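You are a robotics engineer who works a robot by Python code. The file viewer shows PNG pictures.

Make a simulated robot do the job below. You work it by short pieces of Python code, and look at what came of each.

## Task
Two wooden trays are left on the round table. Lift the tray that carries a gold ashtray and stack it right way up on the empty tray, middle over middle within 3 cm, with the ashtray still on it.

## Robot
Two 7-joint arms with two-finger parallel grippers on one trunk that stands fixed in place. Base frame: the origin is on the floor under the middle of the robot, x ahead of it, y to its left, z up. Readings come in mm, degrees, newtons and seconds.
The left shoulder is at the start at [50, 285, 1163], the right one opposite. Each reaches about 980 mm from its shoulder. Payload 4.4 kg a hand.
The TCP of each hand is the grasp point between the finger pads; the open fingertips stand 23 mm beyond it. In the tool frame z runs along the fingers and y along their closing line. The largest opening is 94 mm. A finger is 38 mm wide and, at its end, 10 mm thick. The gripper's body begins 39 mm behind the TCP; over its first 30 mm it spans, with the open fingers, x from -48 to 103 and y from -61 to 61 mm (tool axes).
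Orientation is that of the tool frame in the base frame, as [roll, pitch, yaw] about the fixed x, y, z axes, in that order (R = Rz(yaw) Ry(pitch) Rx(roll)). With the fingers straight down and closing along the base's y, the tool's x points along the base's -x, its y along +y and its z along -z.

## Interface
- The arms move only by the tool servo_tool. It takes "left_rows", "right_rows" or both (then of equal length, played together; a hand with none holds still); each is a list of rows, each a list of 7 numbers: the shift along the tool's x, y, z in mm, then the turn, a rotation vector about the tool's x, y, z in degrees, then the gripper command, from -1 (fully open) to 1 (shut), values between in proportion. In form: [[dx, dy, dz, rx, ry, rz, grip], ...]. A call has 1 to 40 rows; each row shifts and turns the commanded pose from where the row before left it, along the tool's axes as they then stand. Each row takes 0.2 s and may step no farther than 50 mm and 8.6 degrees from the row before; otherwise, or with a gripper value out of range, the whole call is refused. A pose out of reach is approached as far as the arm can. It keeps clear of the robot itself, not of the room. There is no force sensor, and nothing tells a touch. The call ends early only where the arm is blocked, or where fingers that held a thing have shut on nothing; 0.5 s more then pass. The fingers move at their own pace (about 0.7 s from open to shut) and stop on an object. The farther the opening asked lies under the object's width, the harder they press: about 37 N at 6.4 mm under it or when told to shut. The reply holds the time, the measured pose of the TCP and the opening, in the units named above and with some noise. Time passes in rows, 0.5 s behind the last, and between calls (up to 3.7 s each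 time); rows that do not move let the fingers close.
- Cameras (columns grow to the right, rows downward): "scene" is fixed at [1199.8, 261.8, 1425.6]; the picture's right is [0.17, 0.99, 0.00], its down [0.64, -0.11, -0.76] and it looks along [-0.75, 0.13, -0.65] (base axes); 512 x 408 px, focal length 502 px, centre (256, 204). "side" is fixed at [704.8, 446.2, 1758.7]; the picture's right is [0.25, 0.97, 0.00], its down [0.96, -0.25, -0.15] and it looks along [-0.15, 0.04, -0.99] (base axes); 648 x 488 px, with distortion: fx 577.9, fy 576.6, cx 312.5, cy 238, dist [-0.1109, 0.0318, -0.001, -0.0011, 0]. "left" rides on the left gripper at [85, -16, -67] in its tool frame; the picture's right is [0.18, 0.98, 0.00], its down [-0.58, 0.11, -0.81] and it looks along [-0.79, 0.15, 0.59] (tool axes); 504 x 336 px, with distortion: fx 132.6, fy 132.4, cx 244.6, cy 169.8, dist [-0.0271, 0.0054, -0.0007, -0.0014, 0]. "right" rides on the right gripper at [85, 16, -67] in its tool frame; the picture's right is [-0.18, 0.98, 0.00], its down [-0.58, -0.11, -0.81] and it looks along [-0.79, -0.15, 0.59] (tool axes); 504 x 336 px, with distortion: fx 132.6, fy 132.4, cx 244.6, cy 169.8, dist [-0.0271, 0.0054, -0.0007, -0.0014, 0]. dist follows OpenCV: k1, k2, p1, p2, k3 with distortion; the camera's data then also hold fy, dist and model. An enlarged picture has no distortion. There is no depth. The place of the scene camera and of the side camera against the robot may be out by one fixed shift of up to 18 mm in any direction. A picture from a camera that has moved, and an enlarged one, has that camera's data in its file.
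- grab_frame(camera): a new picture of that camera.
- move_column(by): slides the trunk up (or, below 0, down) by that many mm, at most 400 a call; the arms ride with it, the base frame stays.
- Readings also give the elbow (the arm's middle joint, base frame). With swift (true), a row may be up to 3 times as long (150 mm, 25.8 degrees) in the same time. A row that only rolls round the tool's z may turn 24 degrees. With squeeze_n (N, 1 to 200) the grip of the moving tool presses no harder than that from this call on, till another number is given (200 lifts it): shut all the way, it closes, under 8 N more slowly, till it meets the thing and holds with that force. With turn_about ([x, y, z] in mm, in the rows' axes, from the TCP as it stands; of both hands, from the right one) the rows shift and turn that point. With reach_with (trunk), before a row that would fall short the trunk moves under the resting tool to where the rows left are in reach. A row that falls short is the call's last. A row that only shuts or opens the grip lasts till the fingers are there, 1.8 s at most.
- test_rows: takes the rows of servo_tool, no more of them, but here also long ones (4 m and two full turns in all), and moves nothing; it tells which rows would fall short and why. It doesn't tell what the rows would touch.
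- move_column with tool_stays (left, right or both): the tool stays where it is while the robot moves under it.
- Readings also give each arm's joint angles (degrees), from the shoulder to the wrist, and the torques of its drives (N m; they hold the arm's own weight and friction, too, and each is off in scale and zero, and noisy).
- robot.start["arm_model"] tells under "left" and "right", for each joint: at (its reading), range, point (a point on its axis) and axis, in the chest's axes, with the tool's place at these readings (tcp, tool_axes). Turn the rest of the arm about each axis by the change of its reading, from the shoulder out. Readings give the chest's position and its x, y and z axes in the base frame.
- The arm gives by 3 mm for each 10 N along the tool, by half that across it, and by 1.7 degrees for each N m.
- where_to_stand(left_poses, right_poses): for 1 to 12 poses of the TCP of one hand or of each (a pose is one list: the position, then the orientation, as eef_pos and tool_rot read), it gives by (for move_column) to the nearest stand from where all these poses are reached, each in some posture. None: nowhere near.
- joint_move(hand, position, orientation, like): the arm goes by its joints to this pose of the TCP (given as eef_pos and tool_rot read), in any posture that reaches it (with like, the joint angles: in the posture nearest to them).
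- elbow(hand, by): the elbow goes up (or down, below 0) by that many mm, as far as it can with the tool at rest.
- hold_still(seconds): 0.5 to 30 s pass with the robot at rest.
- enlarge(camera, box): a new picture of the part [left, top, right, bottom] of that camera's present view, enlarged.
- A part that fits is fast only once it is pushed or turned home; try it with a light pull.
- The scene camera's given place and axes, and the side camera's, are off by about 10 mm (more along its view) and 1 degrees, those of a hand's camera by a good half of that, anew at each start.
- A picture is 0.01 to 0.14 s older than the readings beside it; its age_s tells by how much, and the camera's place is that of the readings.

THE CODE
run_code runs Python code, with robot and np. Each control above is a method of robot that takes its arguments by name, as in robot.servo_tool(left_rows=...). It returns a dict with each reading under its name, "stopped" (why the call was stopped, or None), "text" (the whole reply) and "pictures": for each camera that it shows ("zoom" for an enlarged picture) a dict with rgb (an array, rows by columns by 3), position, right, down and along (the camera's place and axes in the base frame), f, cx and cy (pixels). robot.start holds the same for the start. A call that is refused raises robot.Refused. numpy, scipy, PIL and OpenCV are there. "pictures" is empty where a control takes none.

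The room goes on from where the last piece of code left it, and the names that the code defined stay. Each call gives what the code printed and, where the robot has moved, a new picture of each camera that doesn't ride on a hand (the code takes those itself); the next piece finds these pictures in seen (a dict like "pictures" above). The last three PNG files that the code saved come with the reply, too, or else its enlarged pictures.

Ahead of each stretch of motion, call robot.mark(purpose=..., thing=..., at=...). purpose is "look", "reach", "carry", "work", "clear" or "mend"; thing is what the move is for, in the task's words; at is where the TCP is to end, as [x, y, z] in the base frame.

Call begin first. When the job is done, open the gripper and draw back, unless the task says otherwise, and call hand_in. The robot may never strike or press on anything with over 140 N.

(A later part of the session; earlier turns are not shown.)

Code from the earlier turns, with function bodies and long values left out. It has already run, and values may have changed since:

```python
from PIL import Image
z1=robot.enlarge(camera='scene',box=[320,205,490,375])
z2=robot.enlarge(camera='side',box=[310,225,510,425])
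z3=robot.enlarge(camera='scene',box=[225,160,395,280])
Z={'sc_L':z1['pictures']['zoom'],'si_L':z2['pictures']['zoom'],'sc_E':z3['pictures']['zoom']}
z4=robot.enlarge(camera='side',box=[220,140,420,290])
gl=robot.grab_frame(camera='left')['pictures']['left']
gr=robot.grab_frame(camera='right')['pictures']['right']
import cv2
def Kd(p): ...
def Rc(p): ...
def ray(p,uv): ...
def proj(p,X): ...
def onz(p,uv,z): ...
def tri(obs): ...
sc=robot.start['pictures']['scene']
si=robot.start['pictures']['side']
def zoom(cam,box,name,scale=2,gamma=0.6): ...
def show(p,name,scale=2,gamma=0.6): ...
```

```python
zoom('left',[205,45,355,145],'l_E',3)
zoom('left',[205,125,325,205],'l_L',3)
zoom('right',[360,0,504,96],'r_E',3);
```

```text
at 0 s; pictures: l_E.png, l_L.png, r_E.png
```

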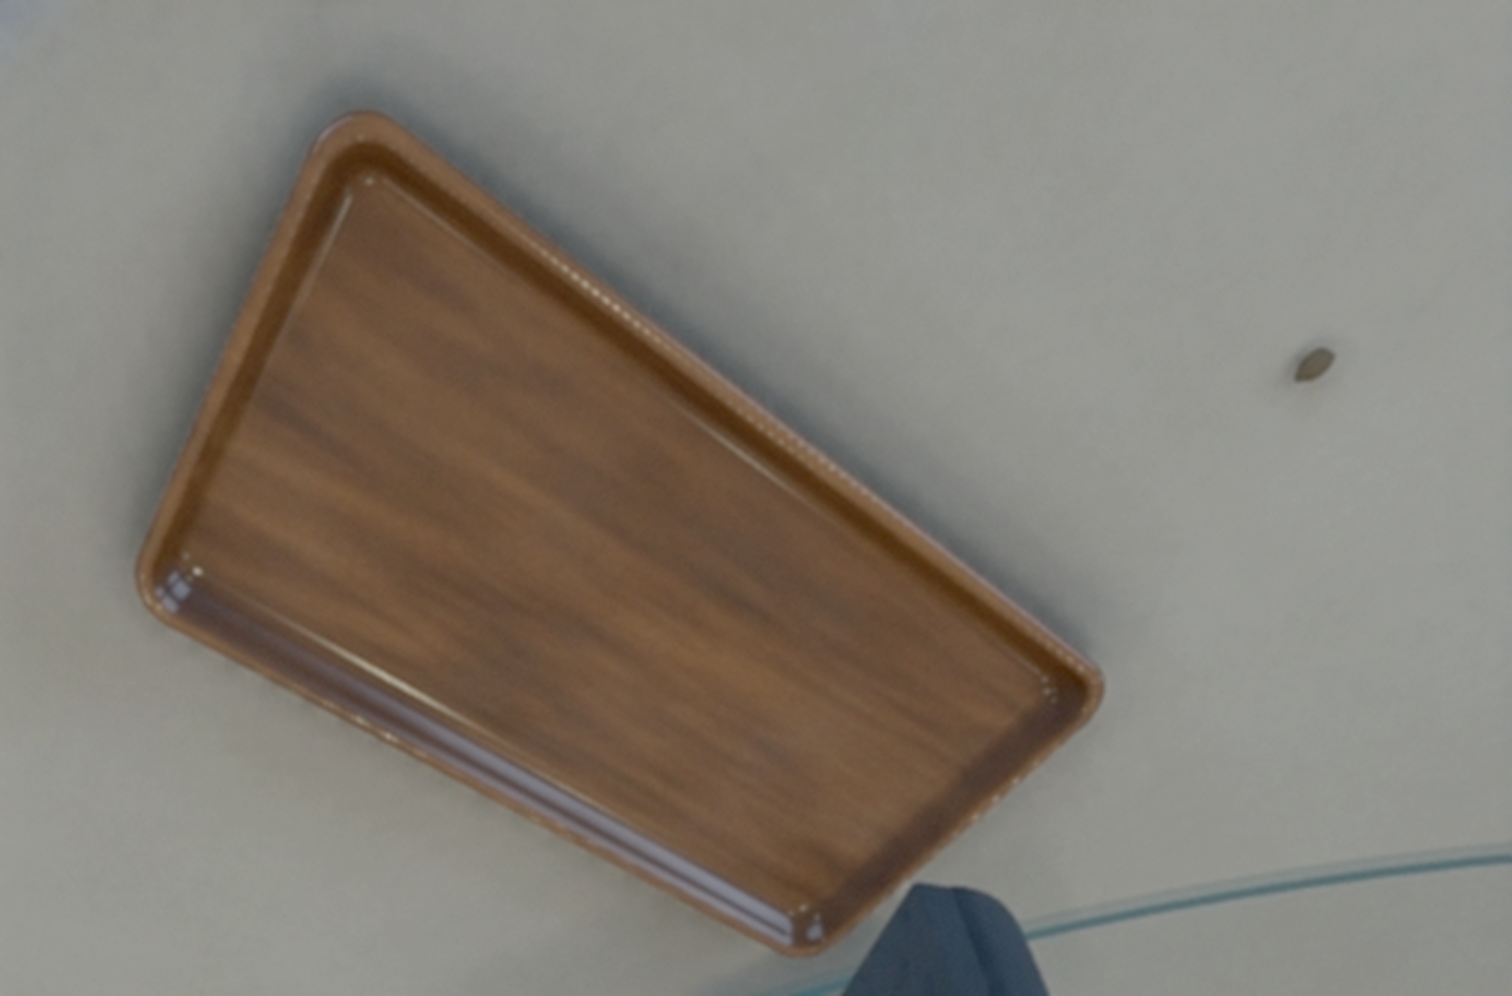

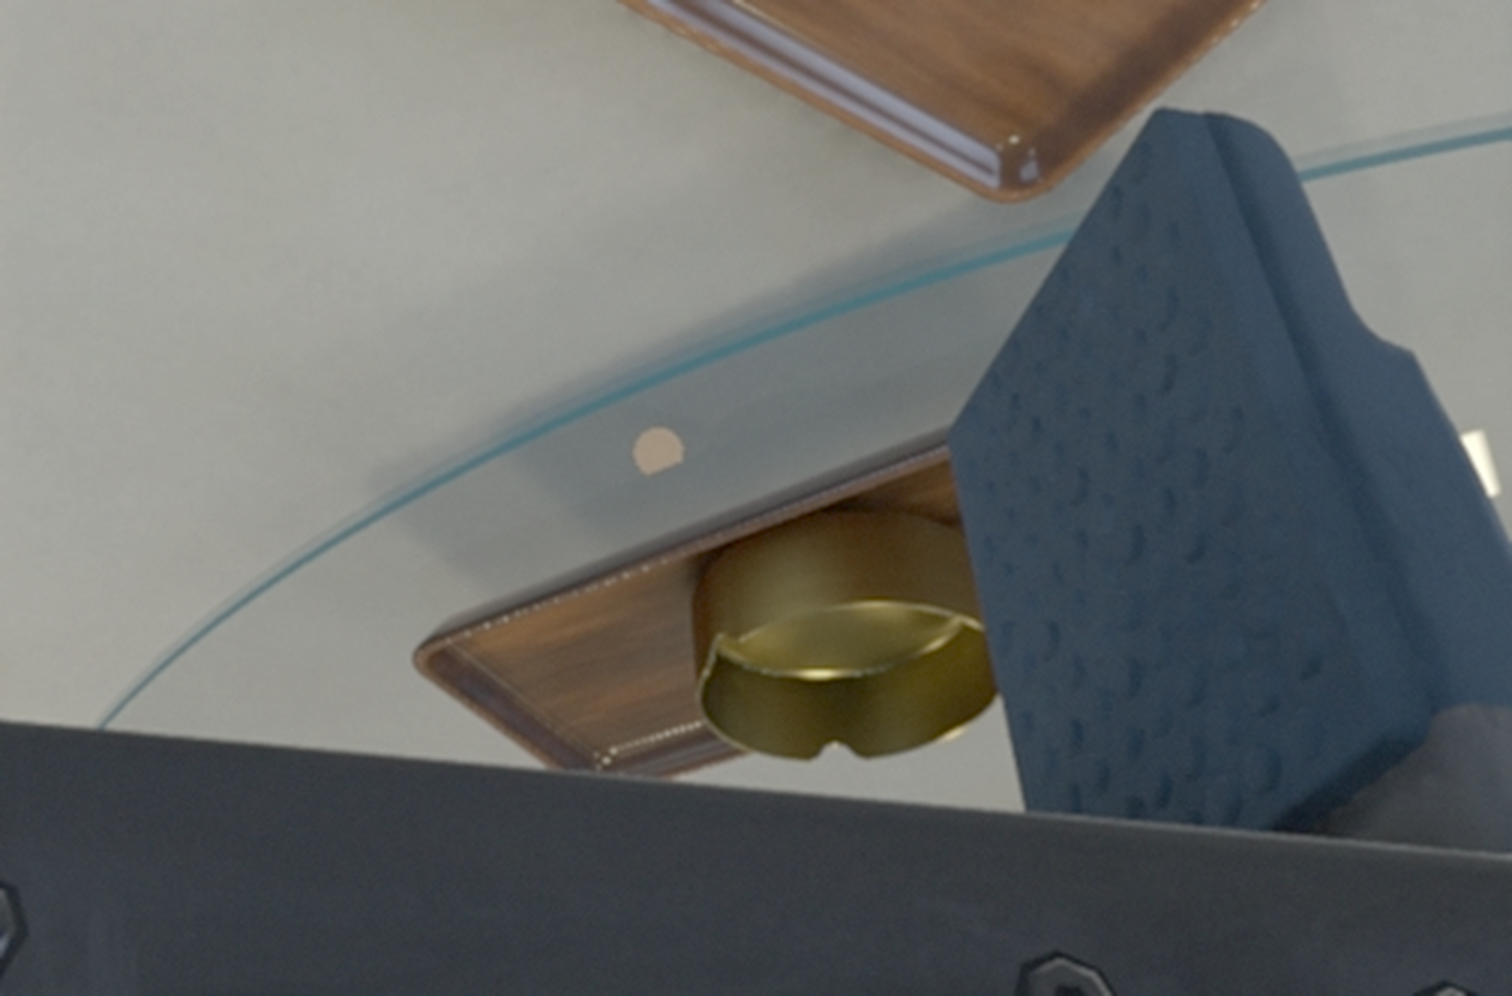

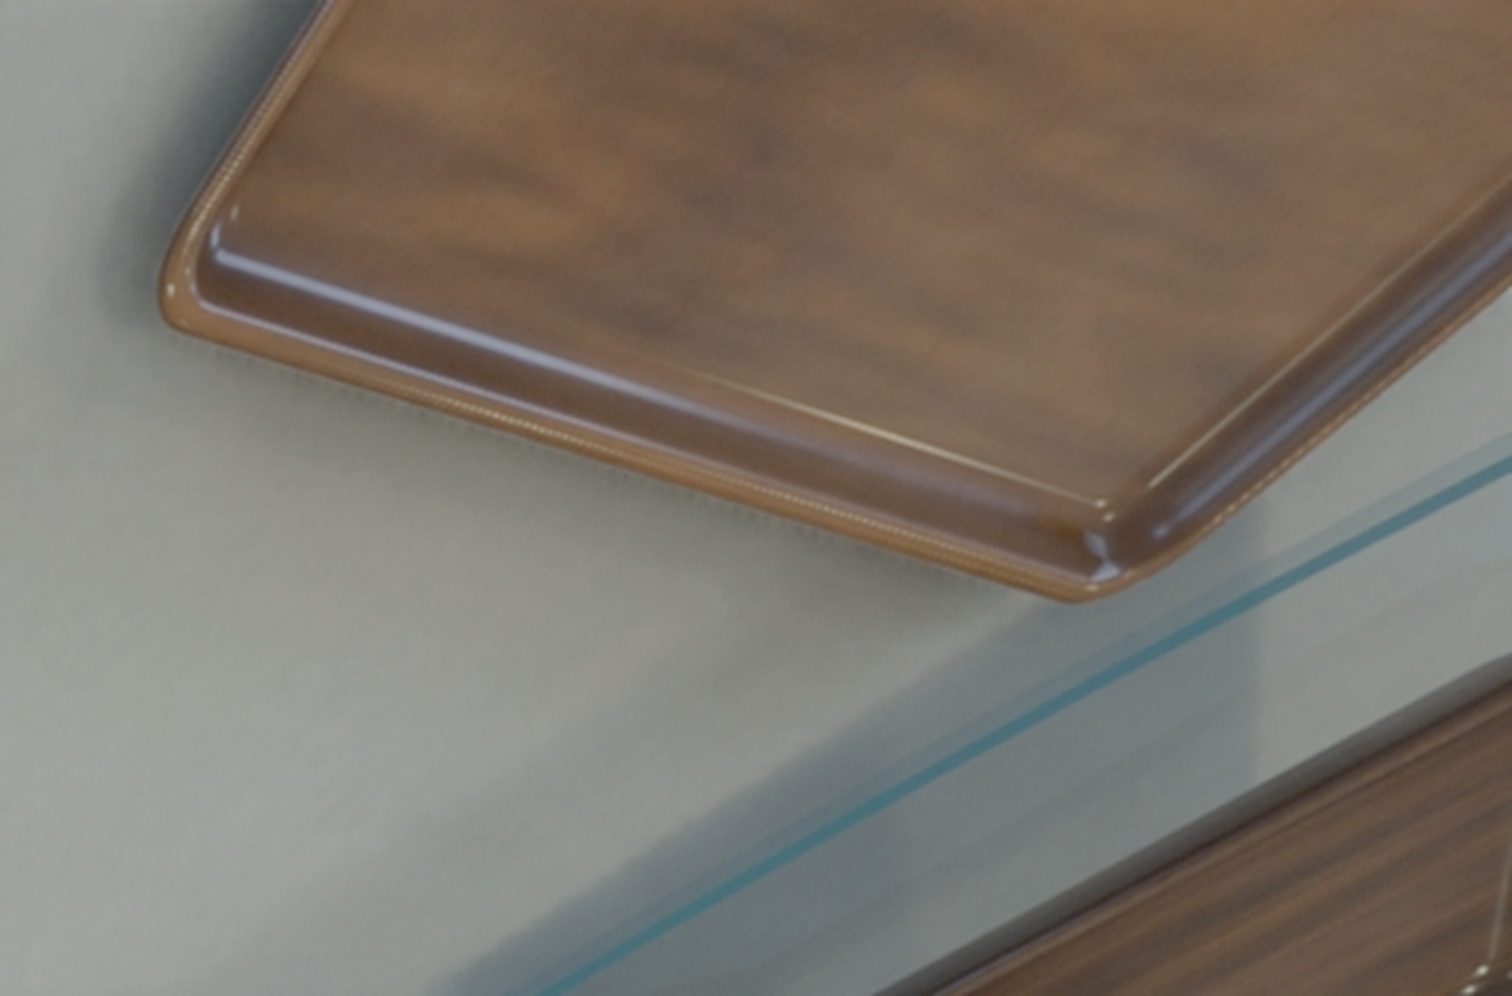

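```python
zoom('scene',[205,0,305,80],'sc_lf',3)
zoom('scene',[0,25,105,109],'sc_rf',3)
zoom('side',[160,45,280,135],'si_lf',2.4);
```

```text
at 0 s; pictures: sc_lf.png, sc_rf.png, si_lf.png
```

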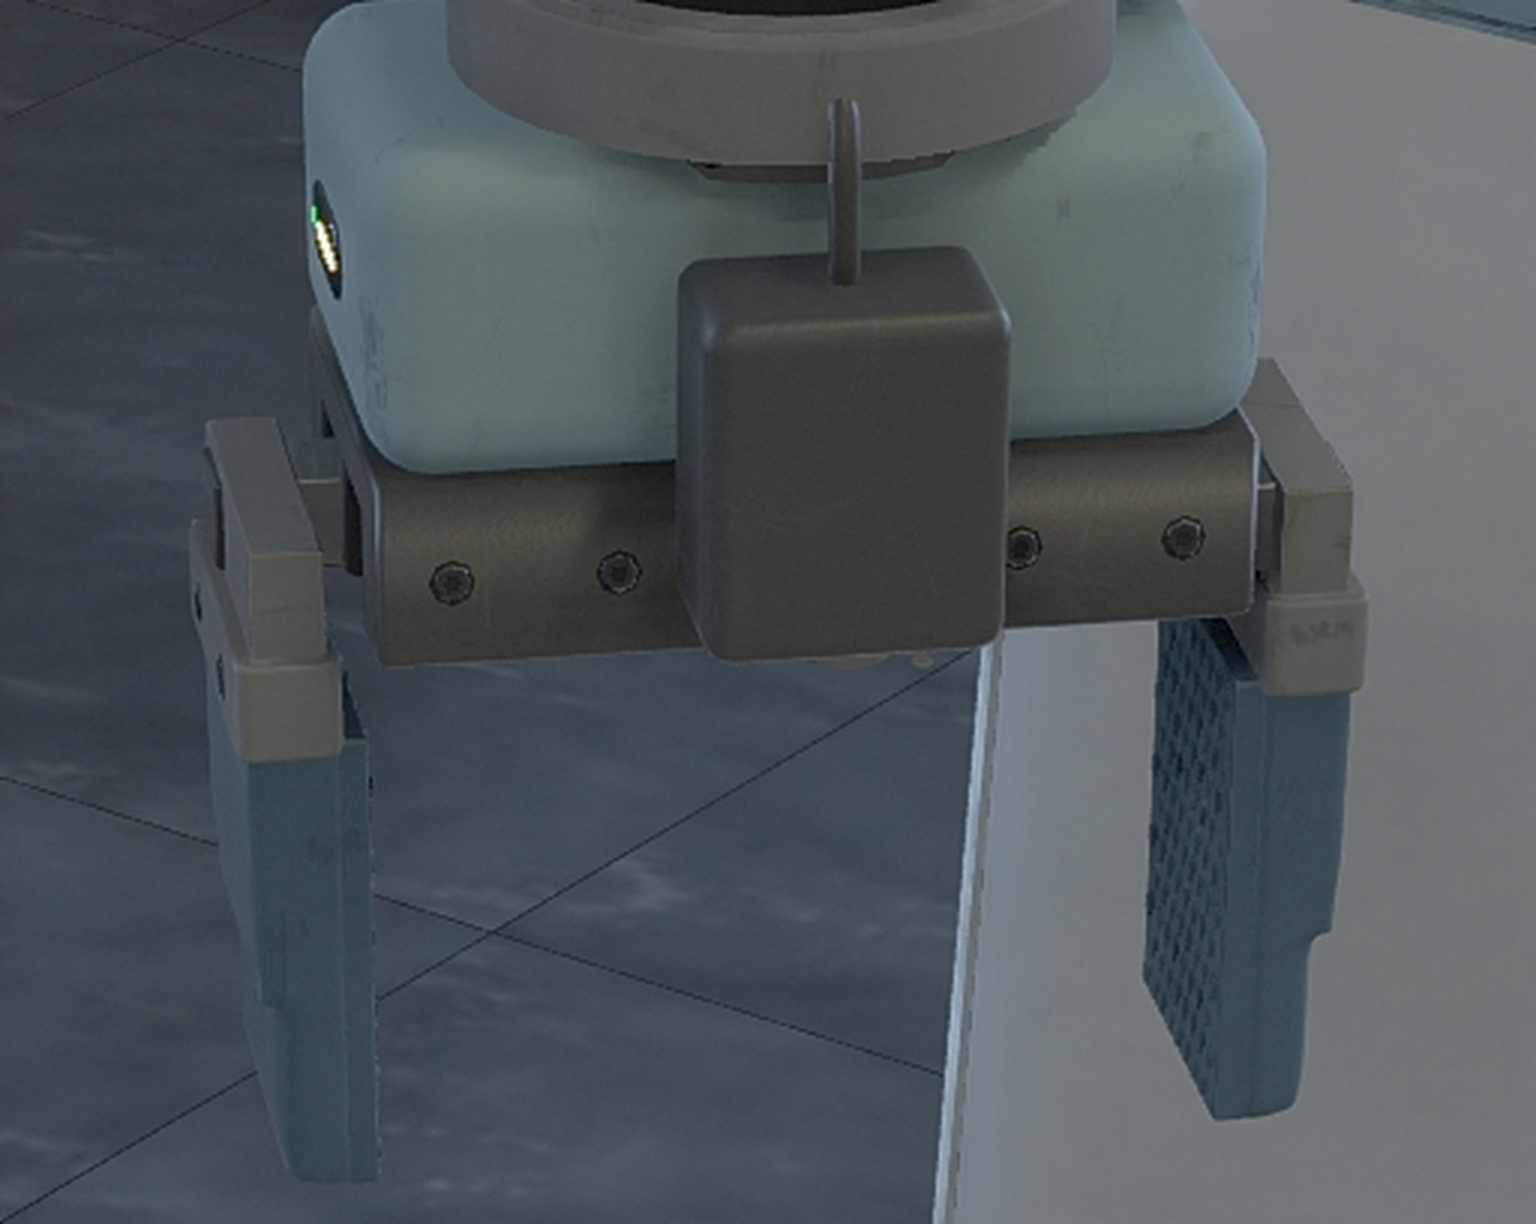

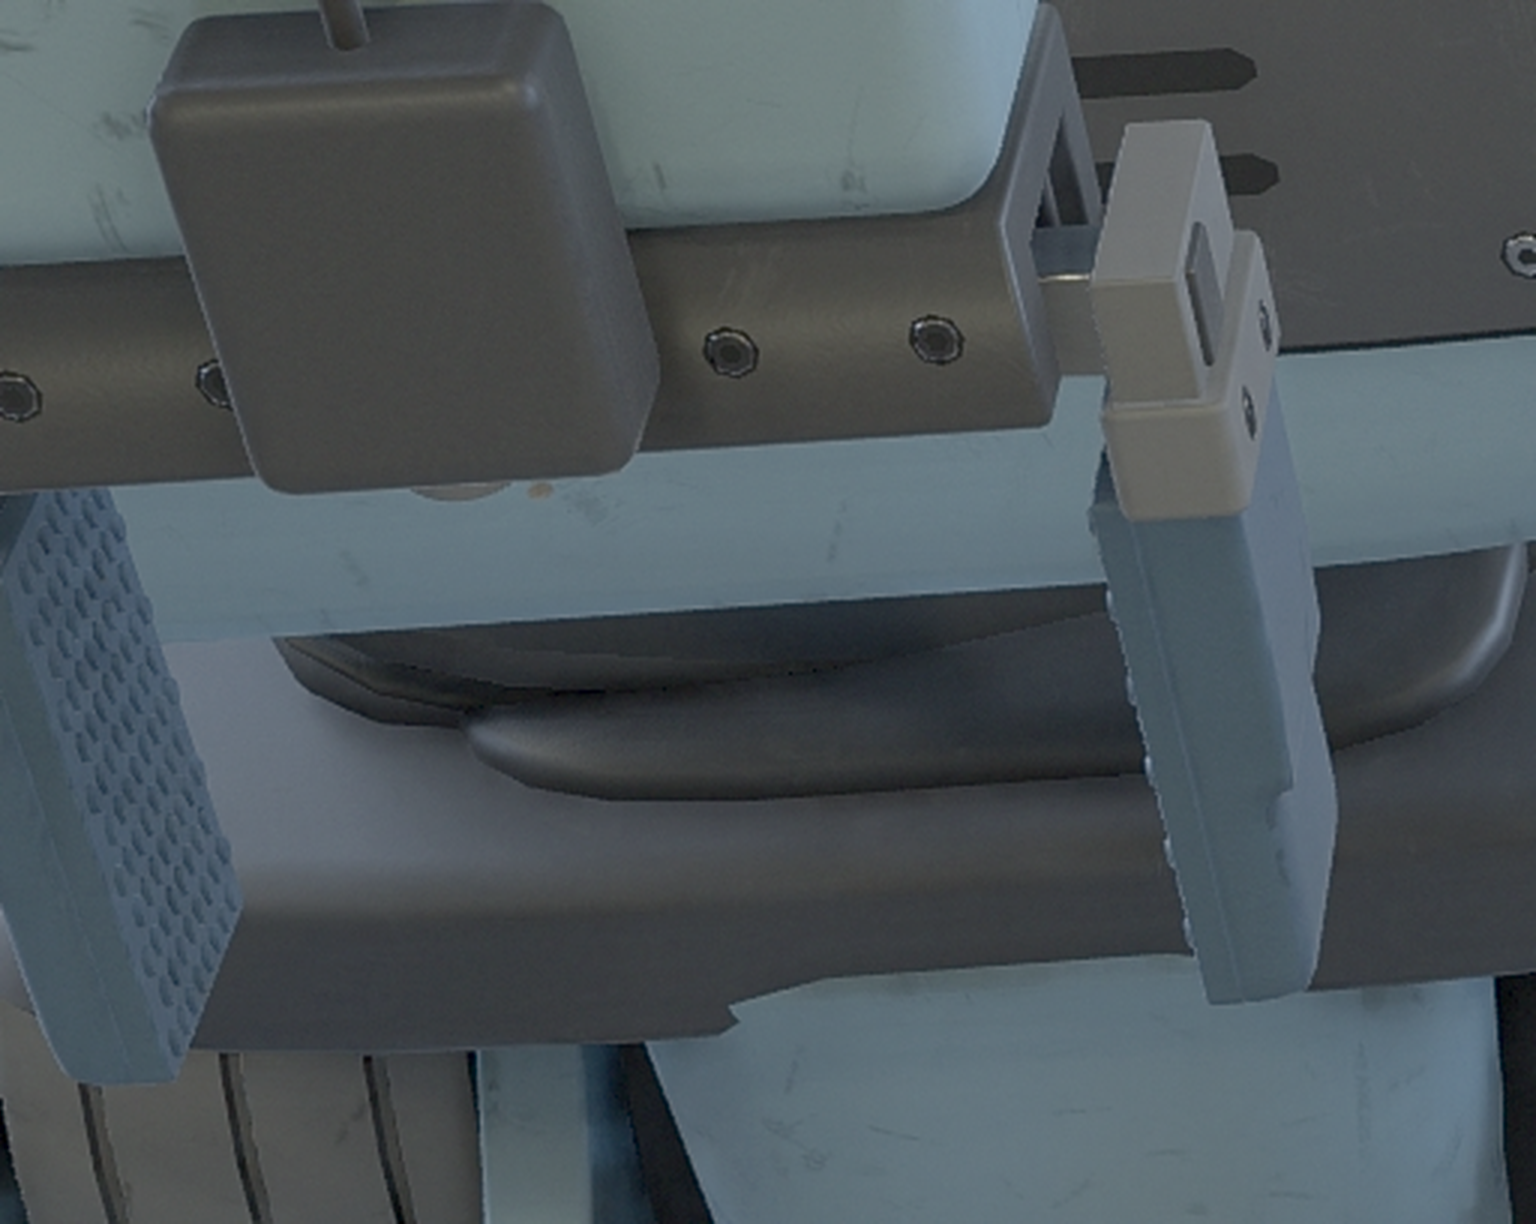

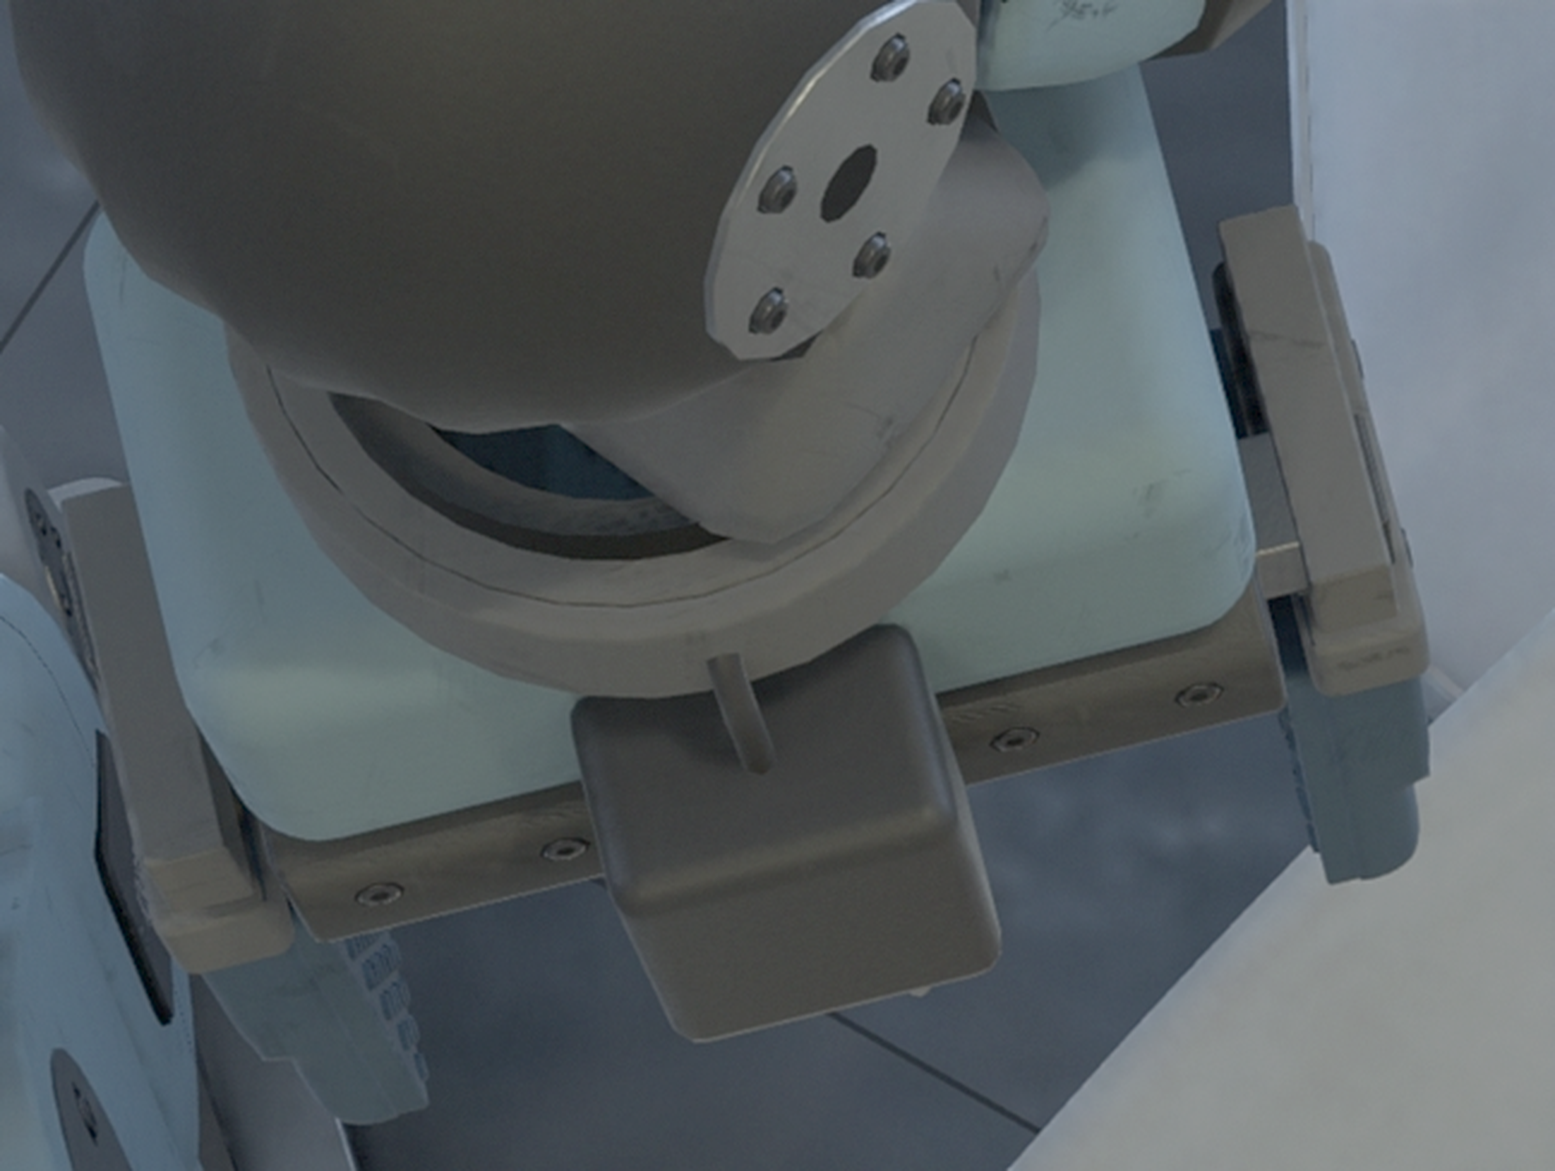

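```python
zoom('left',[150,100,330,220],'l_f',3)
zoom('right',[155,100,335,220],'r_f',3)
zoom('side',[0,180,120,270],'si_rf',2.4);
```

```text
at 0 s; pictures: l_f.png, r_f.png, si_rf.png
```

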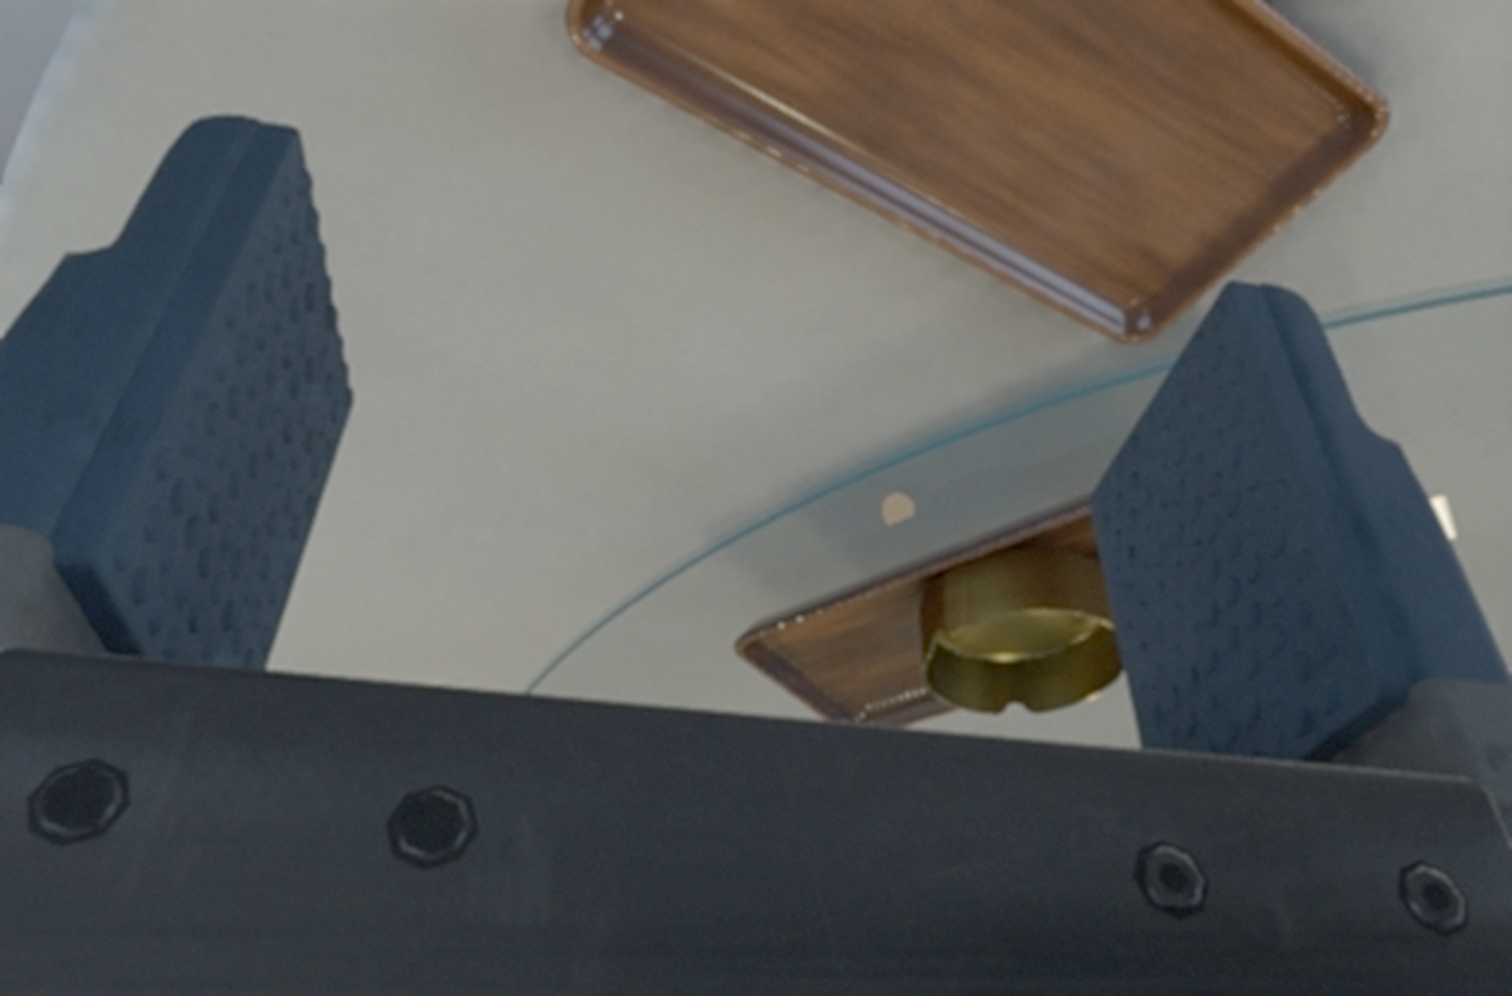

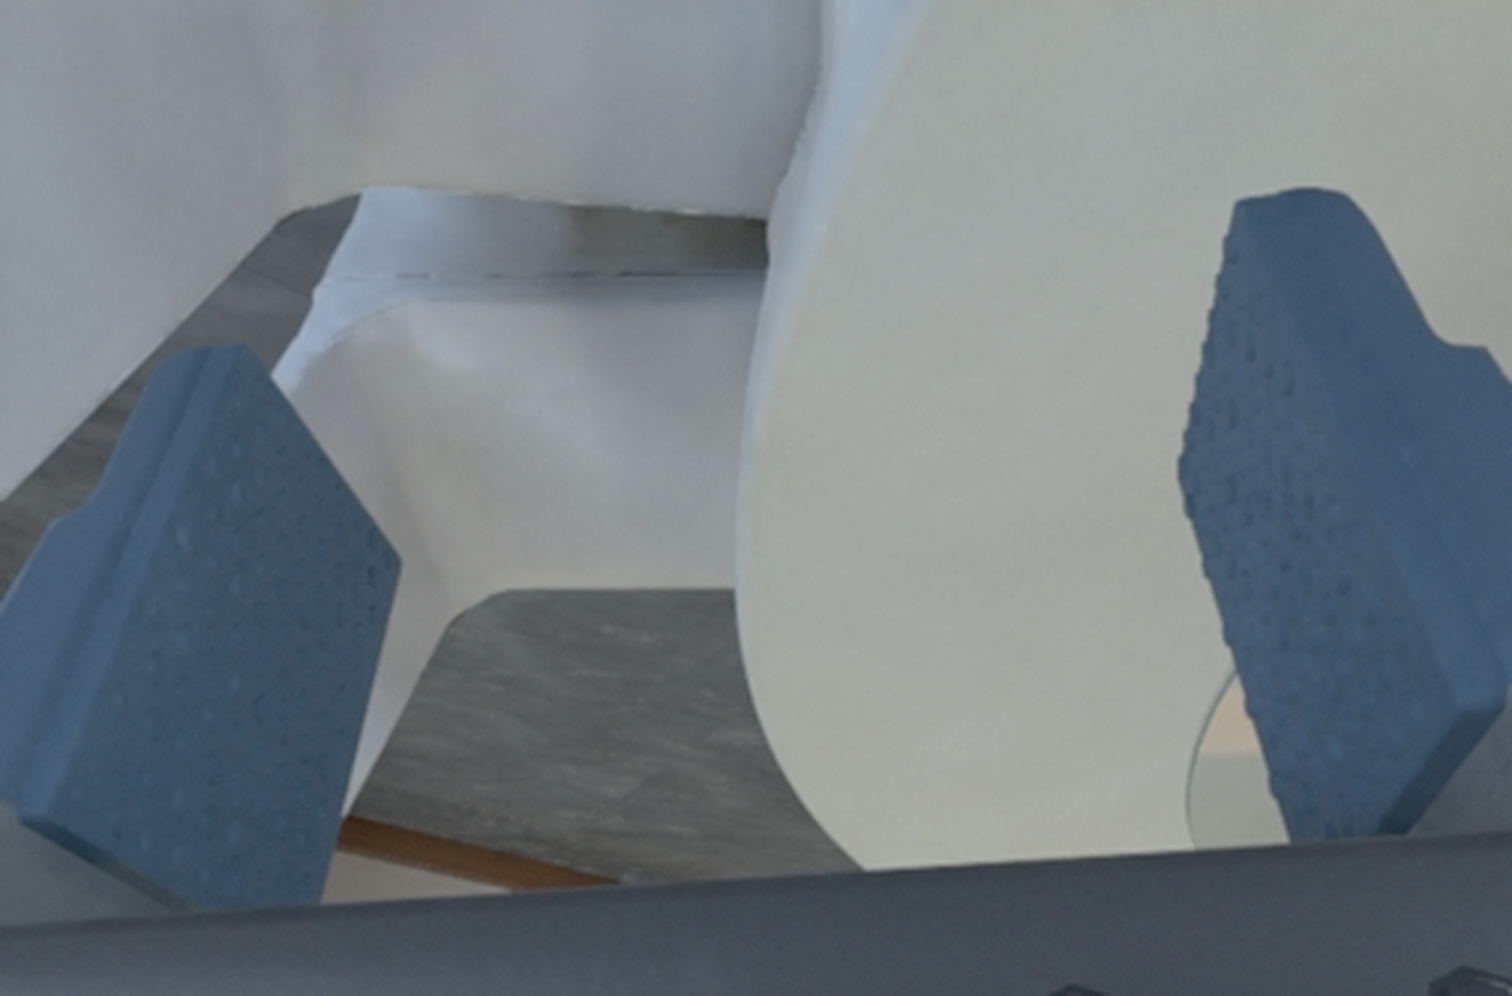

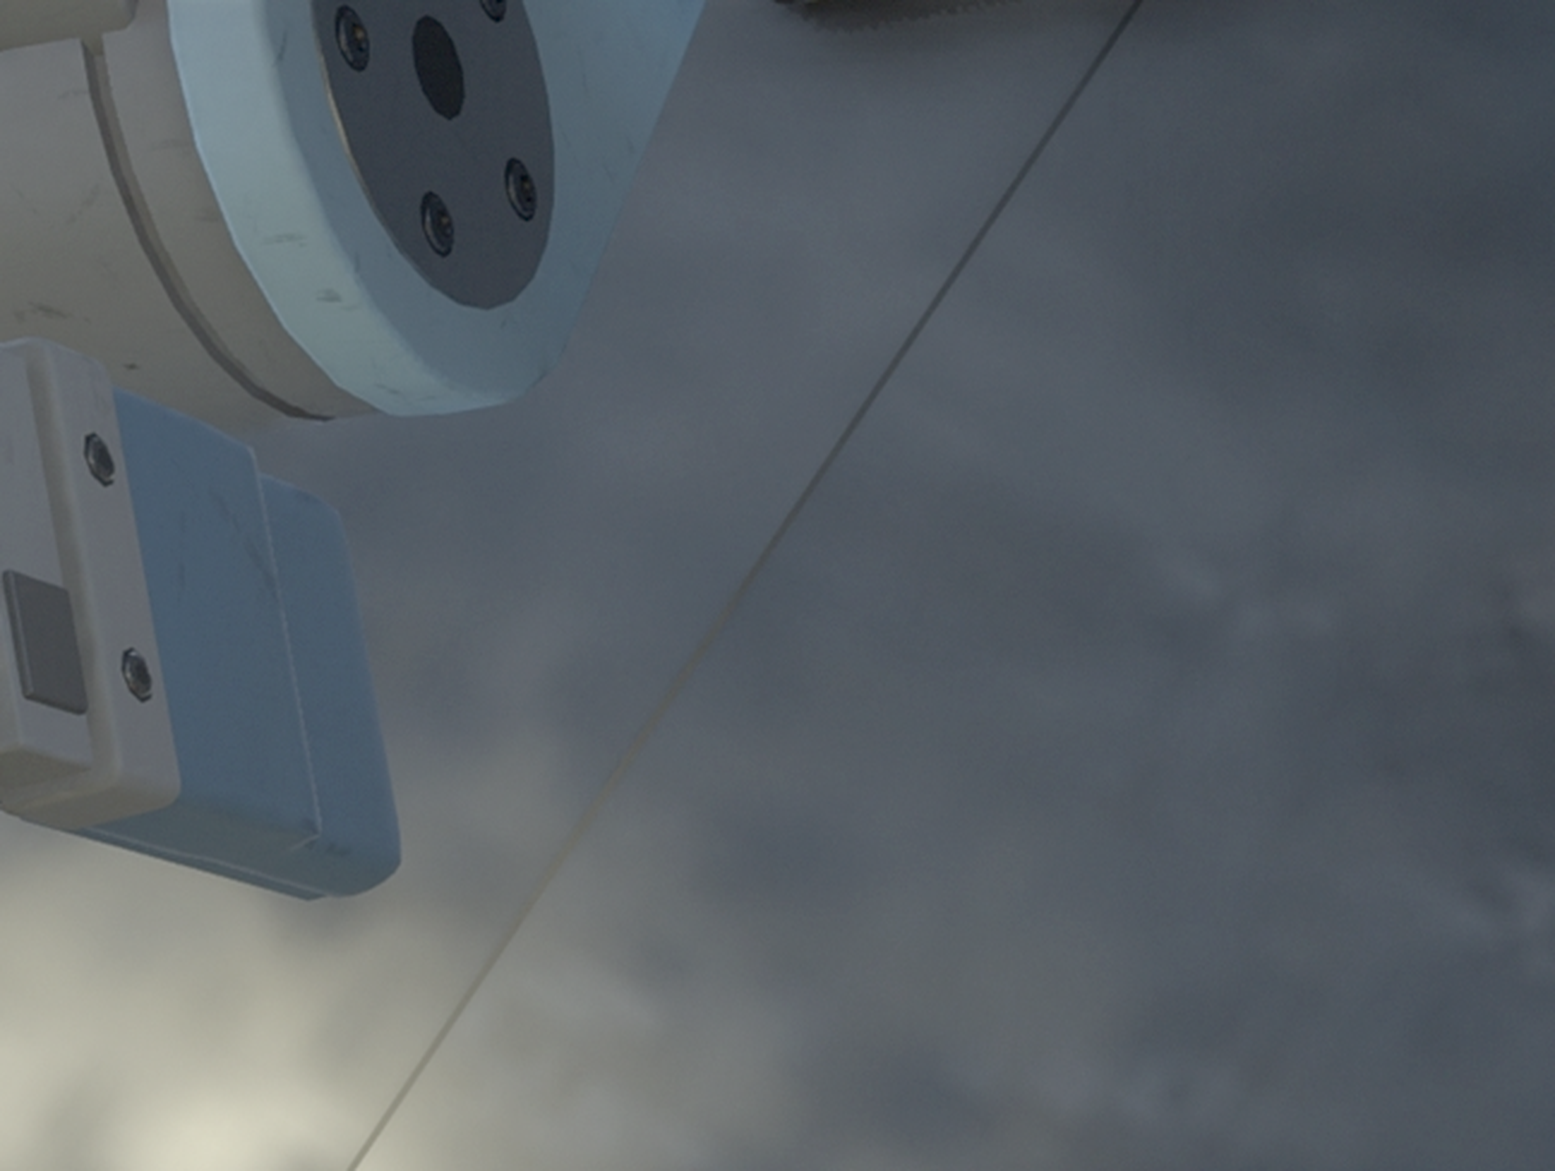

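```python
from scipy import ndimage as ndi
def outline(p,seed,thr=None,step=6):
    im=p['rgb'].astype(float)
    g=cv2.GaussianBlur(im,(0,0),1.0)
    red=(g[...,0]-g[...,1])/(g.sum(2)+15)
    yel=(g[...,0]-g[...,2])/(g.sum(2)+15)
    lum=g.mean(2); bg=np.percentile(lum,80)
    m=(red>0.03)|(yel>0.08)|(lum<0.33*bg)
    m=ndi.binary_closing(np.pad(m,4,mode='edge'),iterations=2)[4:-4,4:-4]
    m=ndi.binary_fill_holes(m); m=ndi.binary_opening(m,iterations=3)
    lab,n=ndi.label(m); m=lab==lab[seed[1],seed[0]]
    cs,_=cv2.findContours(m.astype(np.uint8),cv2.RETR_EXTERNAL,cv2.CHAIN_APPROX_NONE)
    c=max(cs,key=len)[:,0].astype(float)
    cs_=ndi.gaussian_filter1d(c,3,axis=0,mode='wrap')
    t=np.roll(cs_,-2,0)-np.roll(cs_,2,0); t/=np.linalg.norm(t,axis=1,keepdims=True)
    nrm=np.stack([-t[:,1],t[:,0]],1)
    if np.mean(np.sum(nrm*(cs_-cs_.mean(0)),1))<0: nrm=-nrm
    G=cv2.GaussianBlur(im[...,1],(0,0),0.6); out=[]
    s=np.arange(-4,4.01,0.1); h,w=G.shape
    for i in range(0,len(c),step):
        if not(6<cs_[i,0]<w-7 and 6<cs_[i,1]<h-7): continue
        v=0
        for k in(-1.5,0,1.5):
            q=cs_[i]+k*t[i]+s[:,None]*nrm[i]
            v=v+ndi.map_coordinates(G,[q[:,1],q[:,0]],order=1)
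        d=ndi.gaussian_filter1d(v,5,order=1); j=np.argmax(d)
        if 5<j<len(s)-6: out.append(cs_[i]+s[j]*nrm[i]+0.5)
    return np.array(out)
seeds={'sc_L':(200,290),'si_L':(230,370),'sc_E':(250,200),'si_E':(300,220),'l_E':(200,180),'r_E':(280,60),'r_L':(450,120),'l_L':(200,220)}
OL={k:outline(Z[k],s) for k,s in seeds.items()}
tiles=[]
for k in seeds:
    im=(255*(Z[k]['rgb']/255.)**0.6).astype(np.uint8).copy()
    for q in OL[k]: cv2.circle(im,(int(q[0]),int(q[1])),1,(0,255,0),-1)
    t=np.zeros((488,648,3),np.uint8); t[:im.shape[0],:im.shape[1]]=im; tiles.append(t)
Image.fromarray(np.vstack([np.hstack(tiles[0:2]),np.hstack(tiles[2:4])])).save('o1.png')
Image.fromarray(np.vstack([np.hstack(tiles[4:6]),np.hstack(tiles[6:8])])).save('o2.png')
```

```text
at 0 s; pictures: o1.png, o2.png
```

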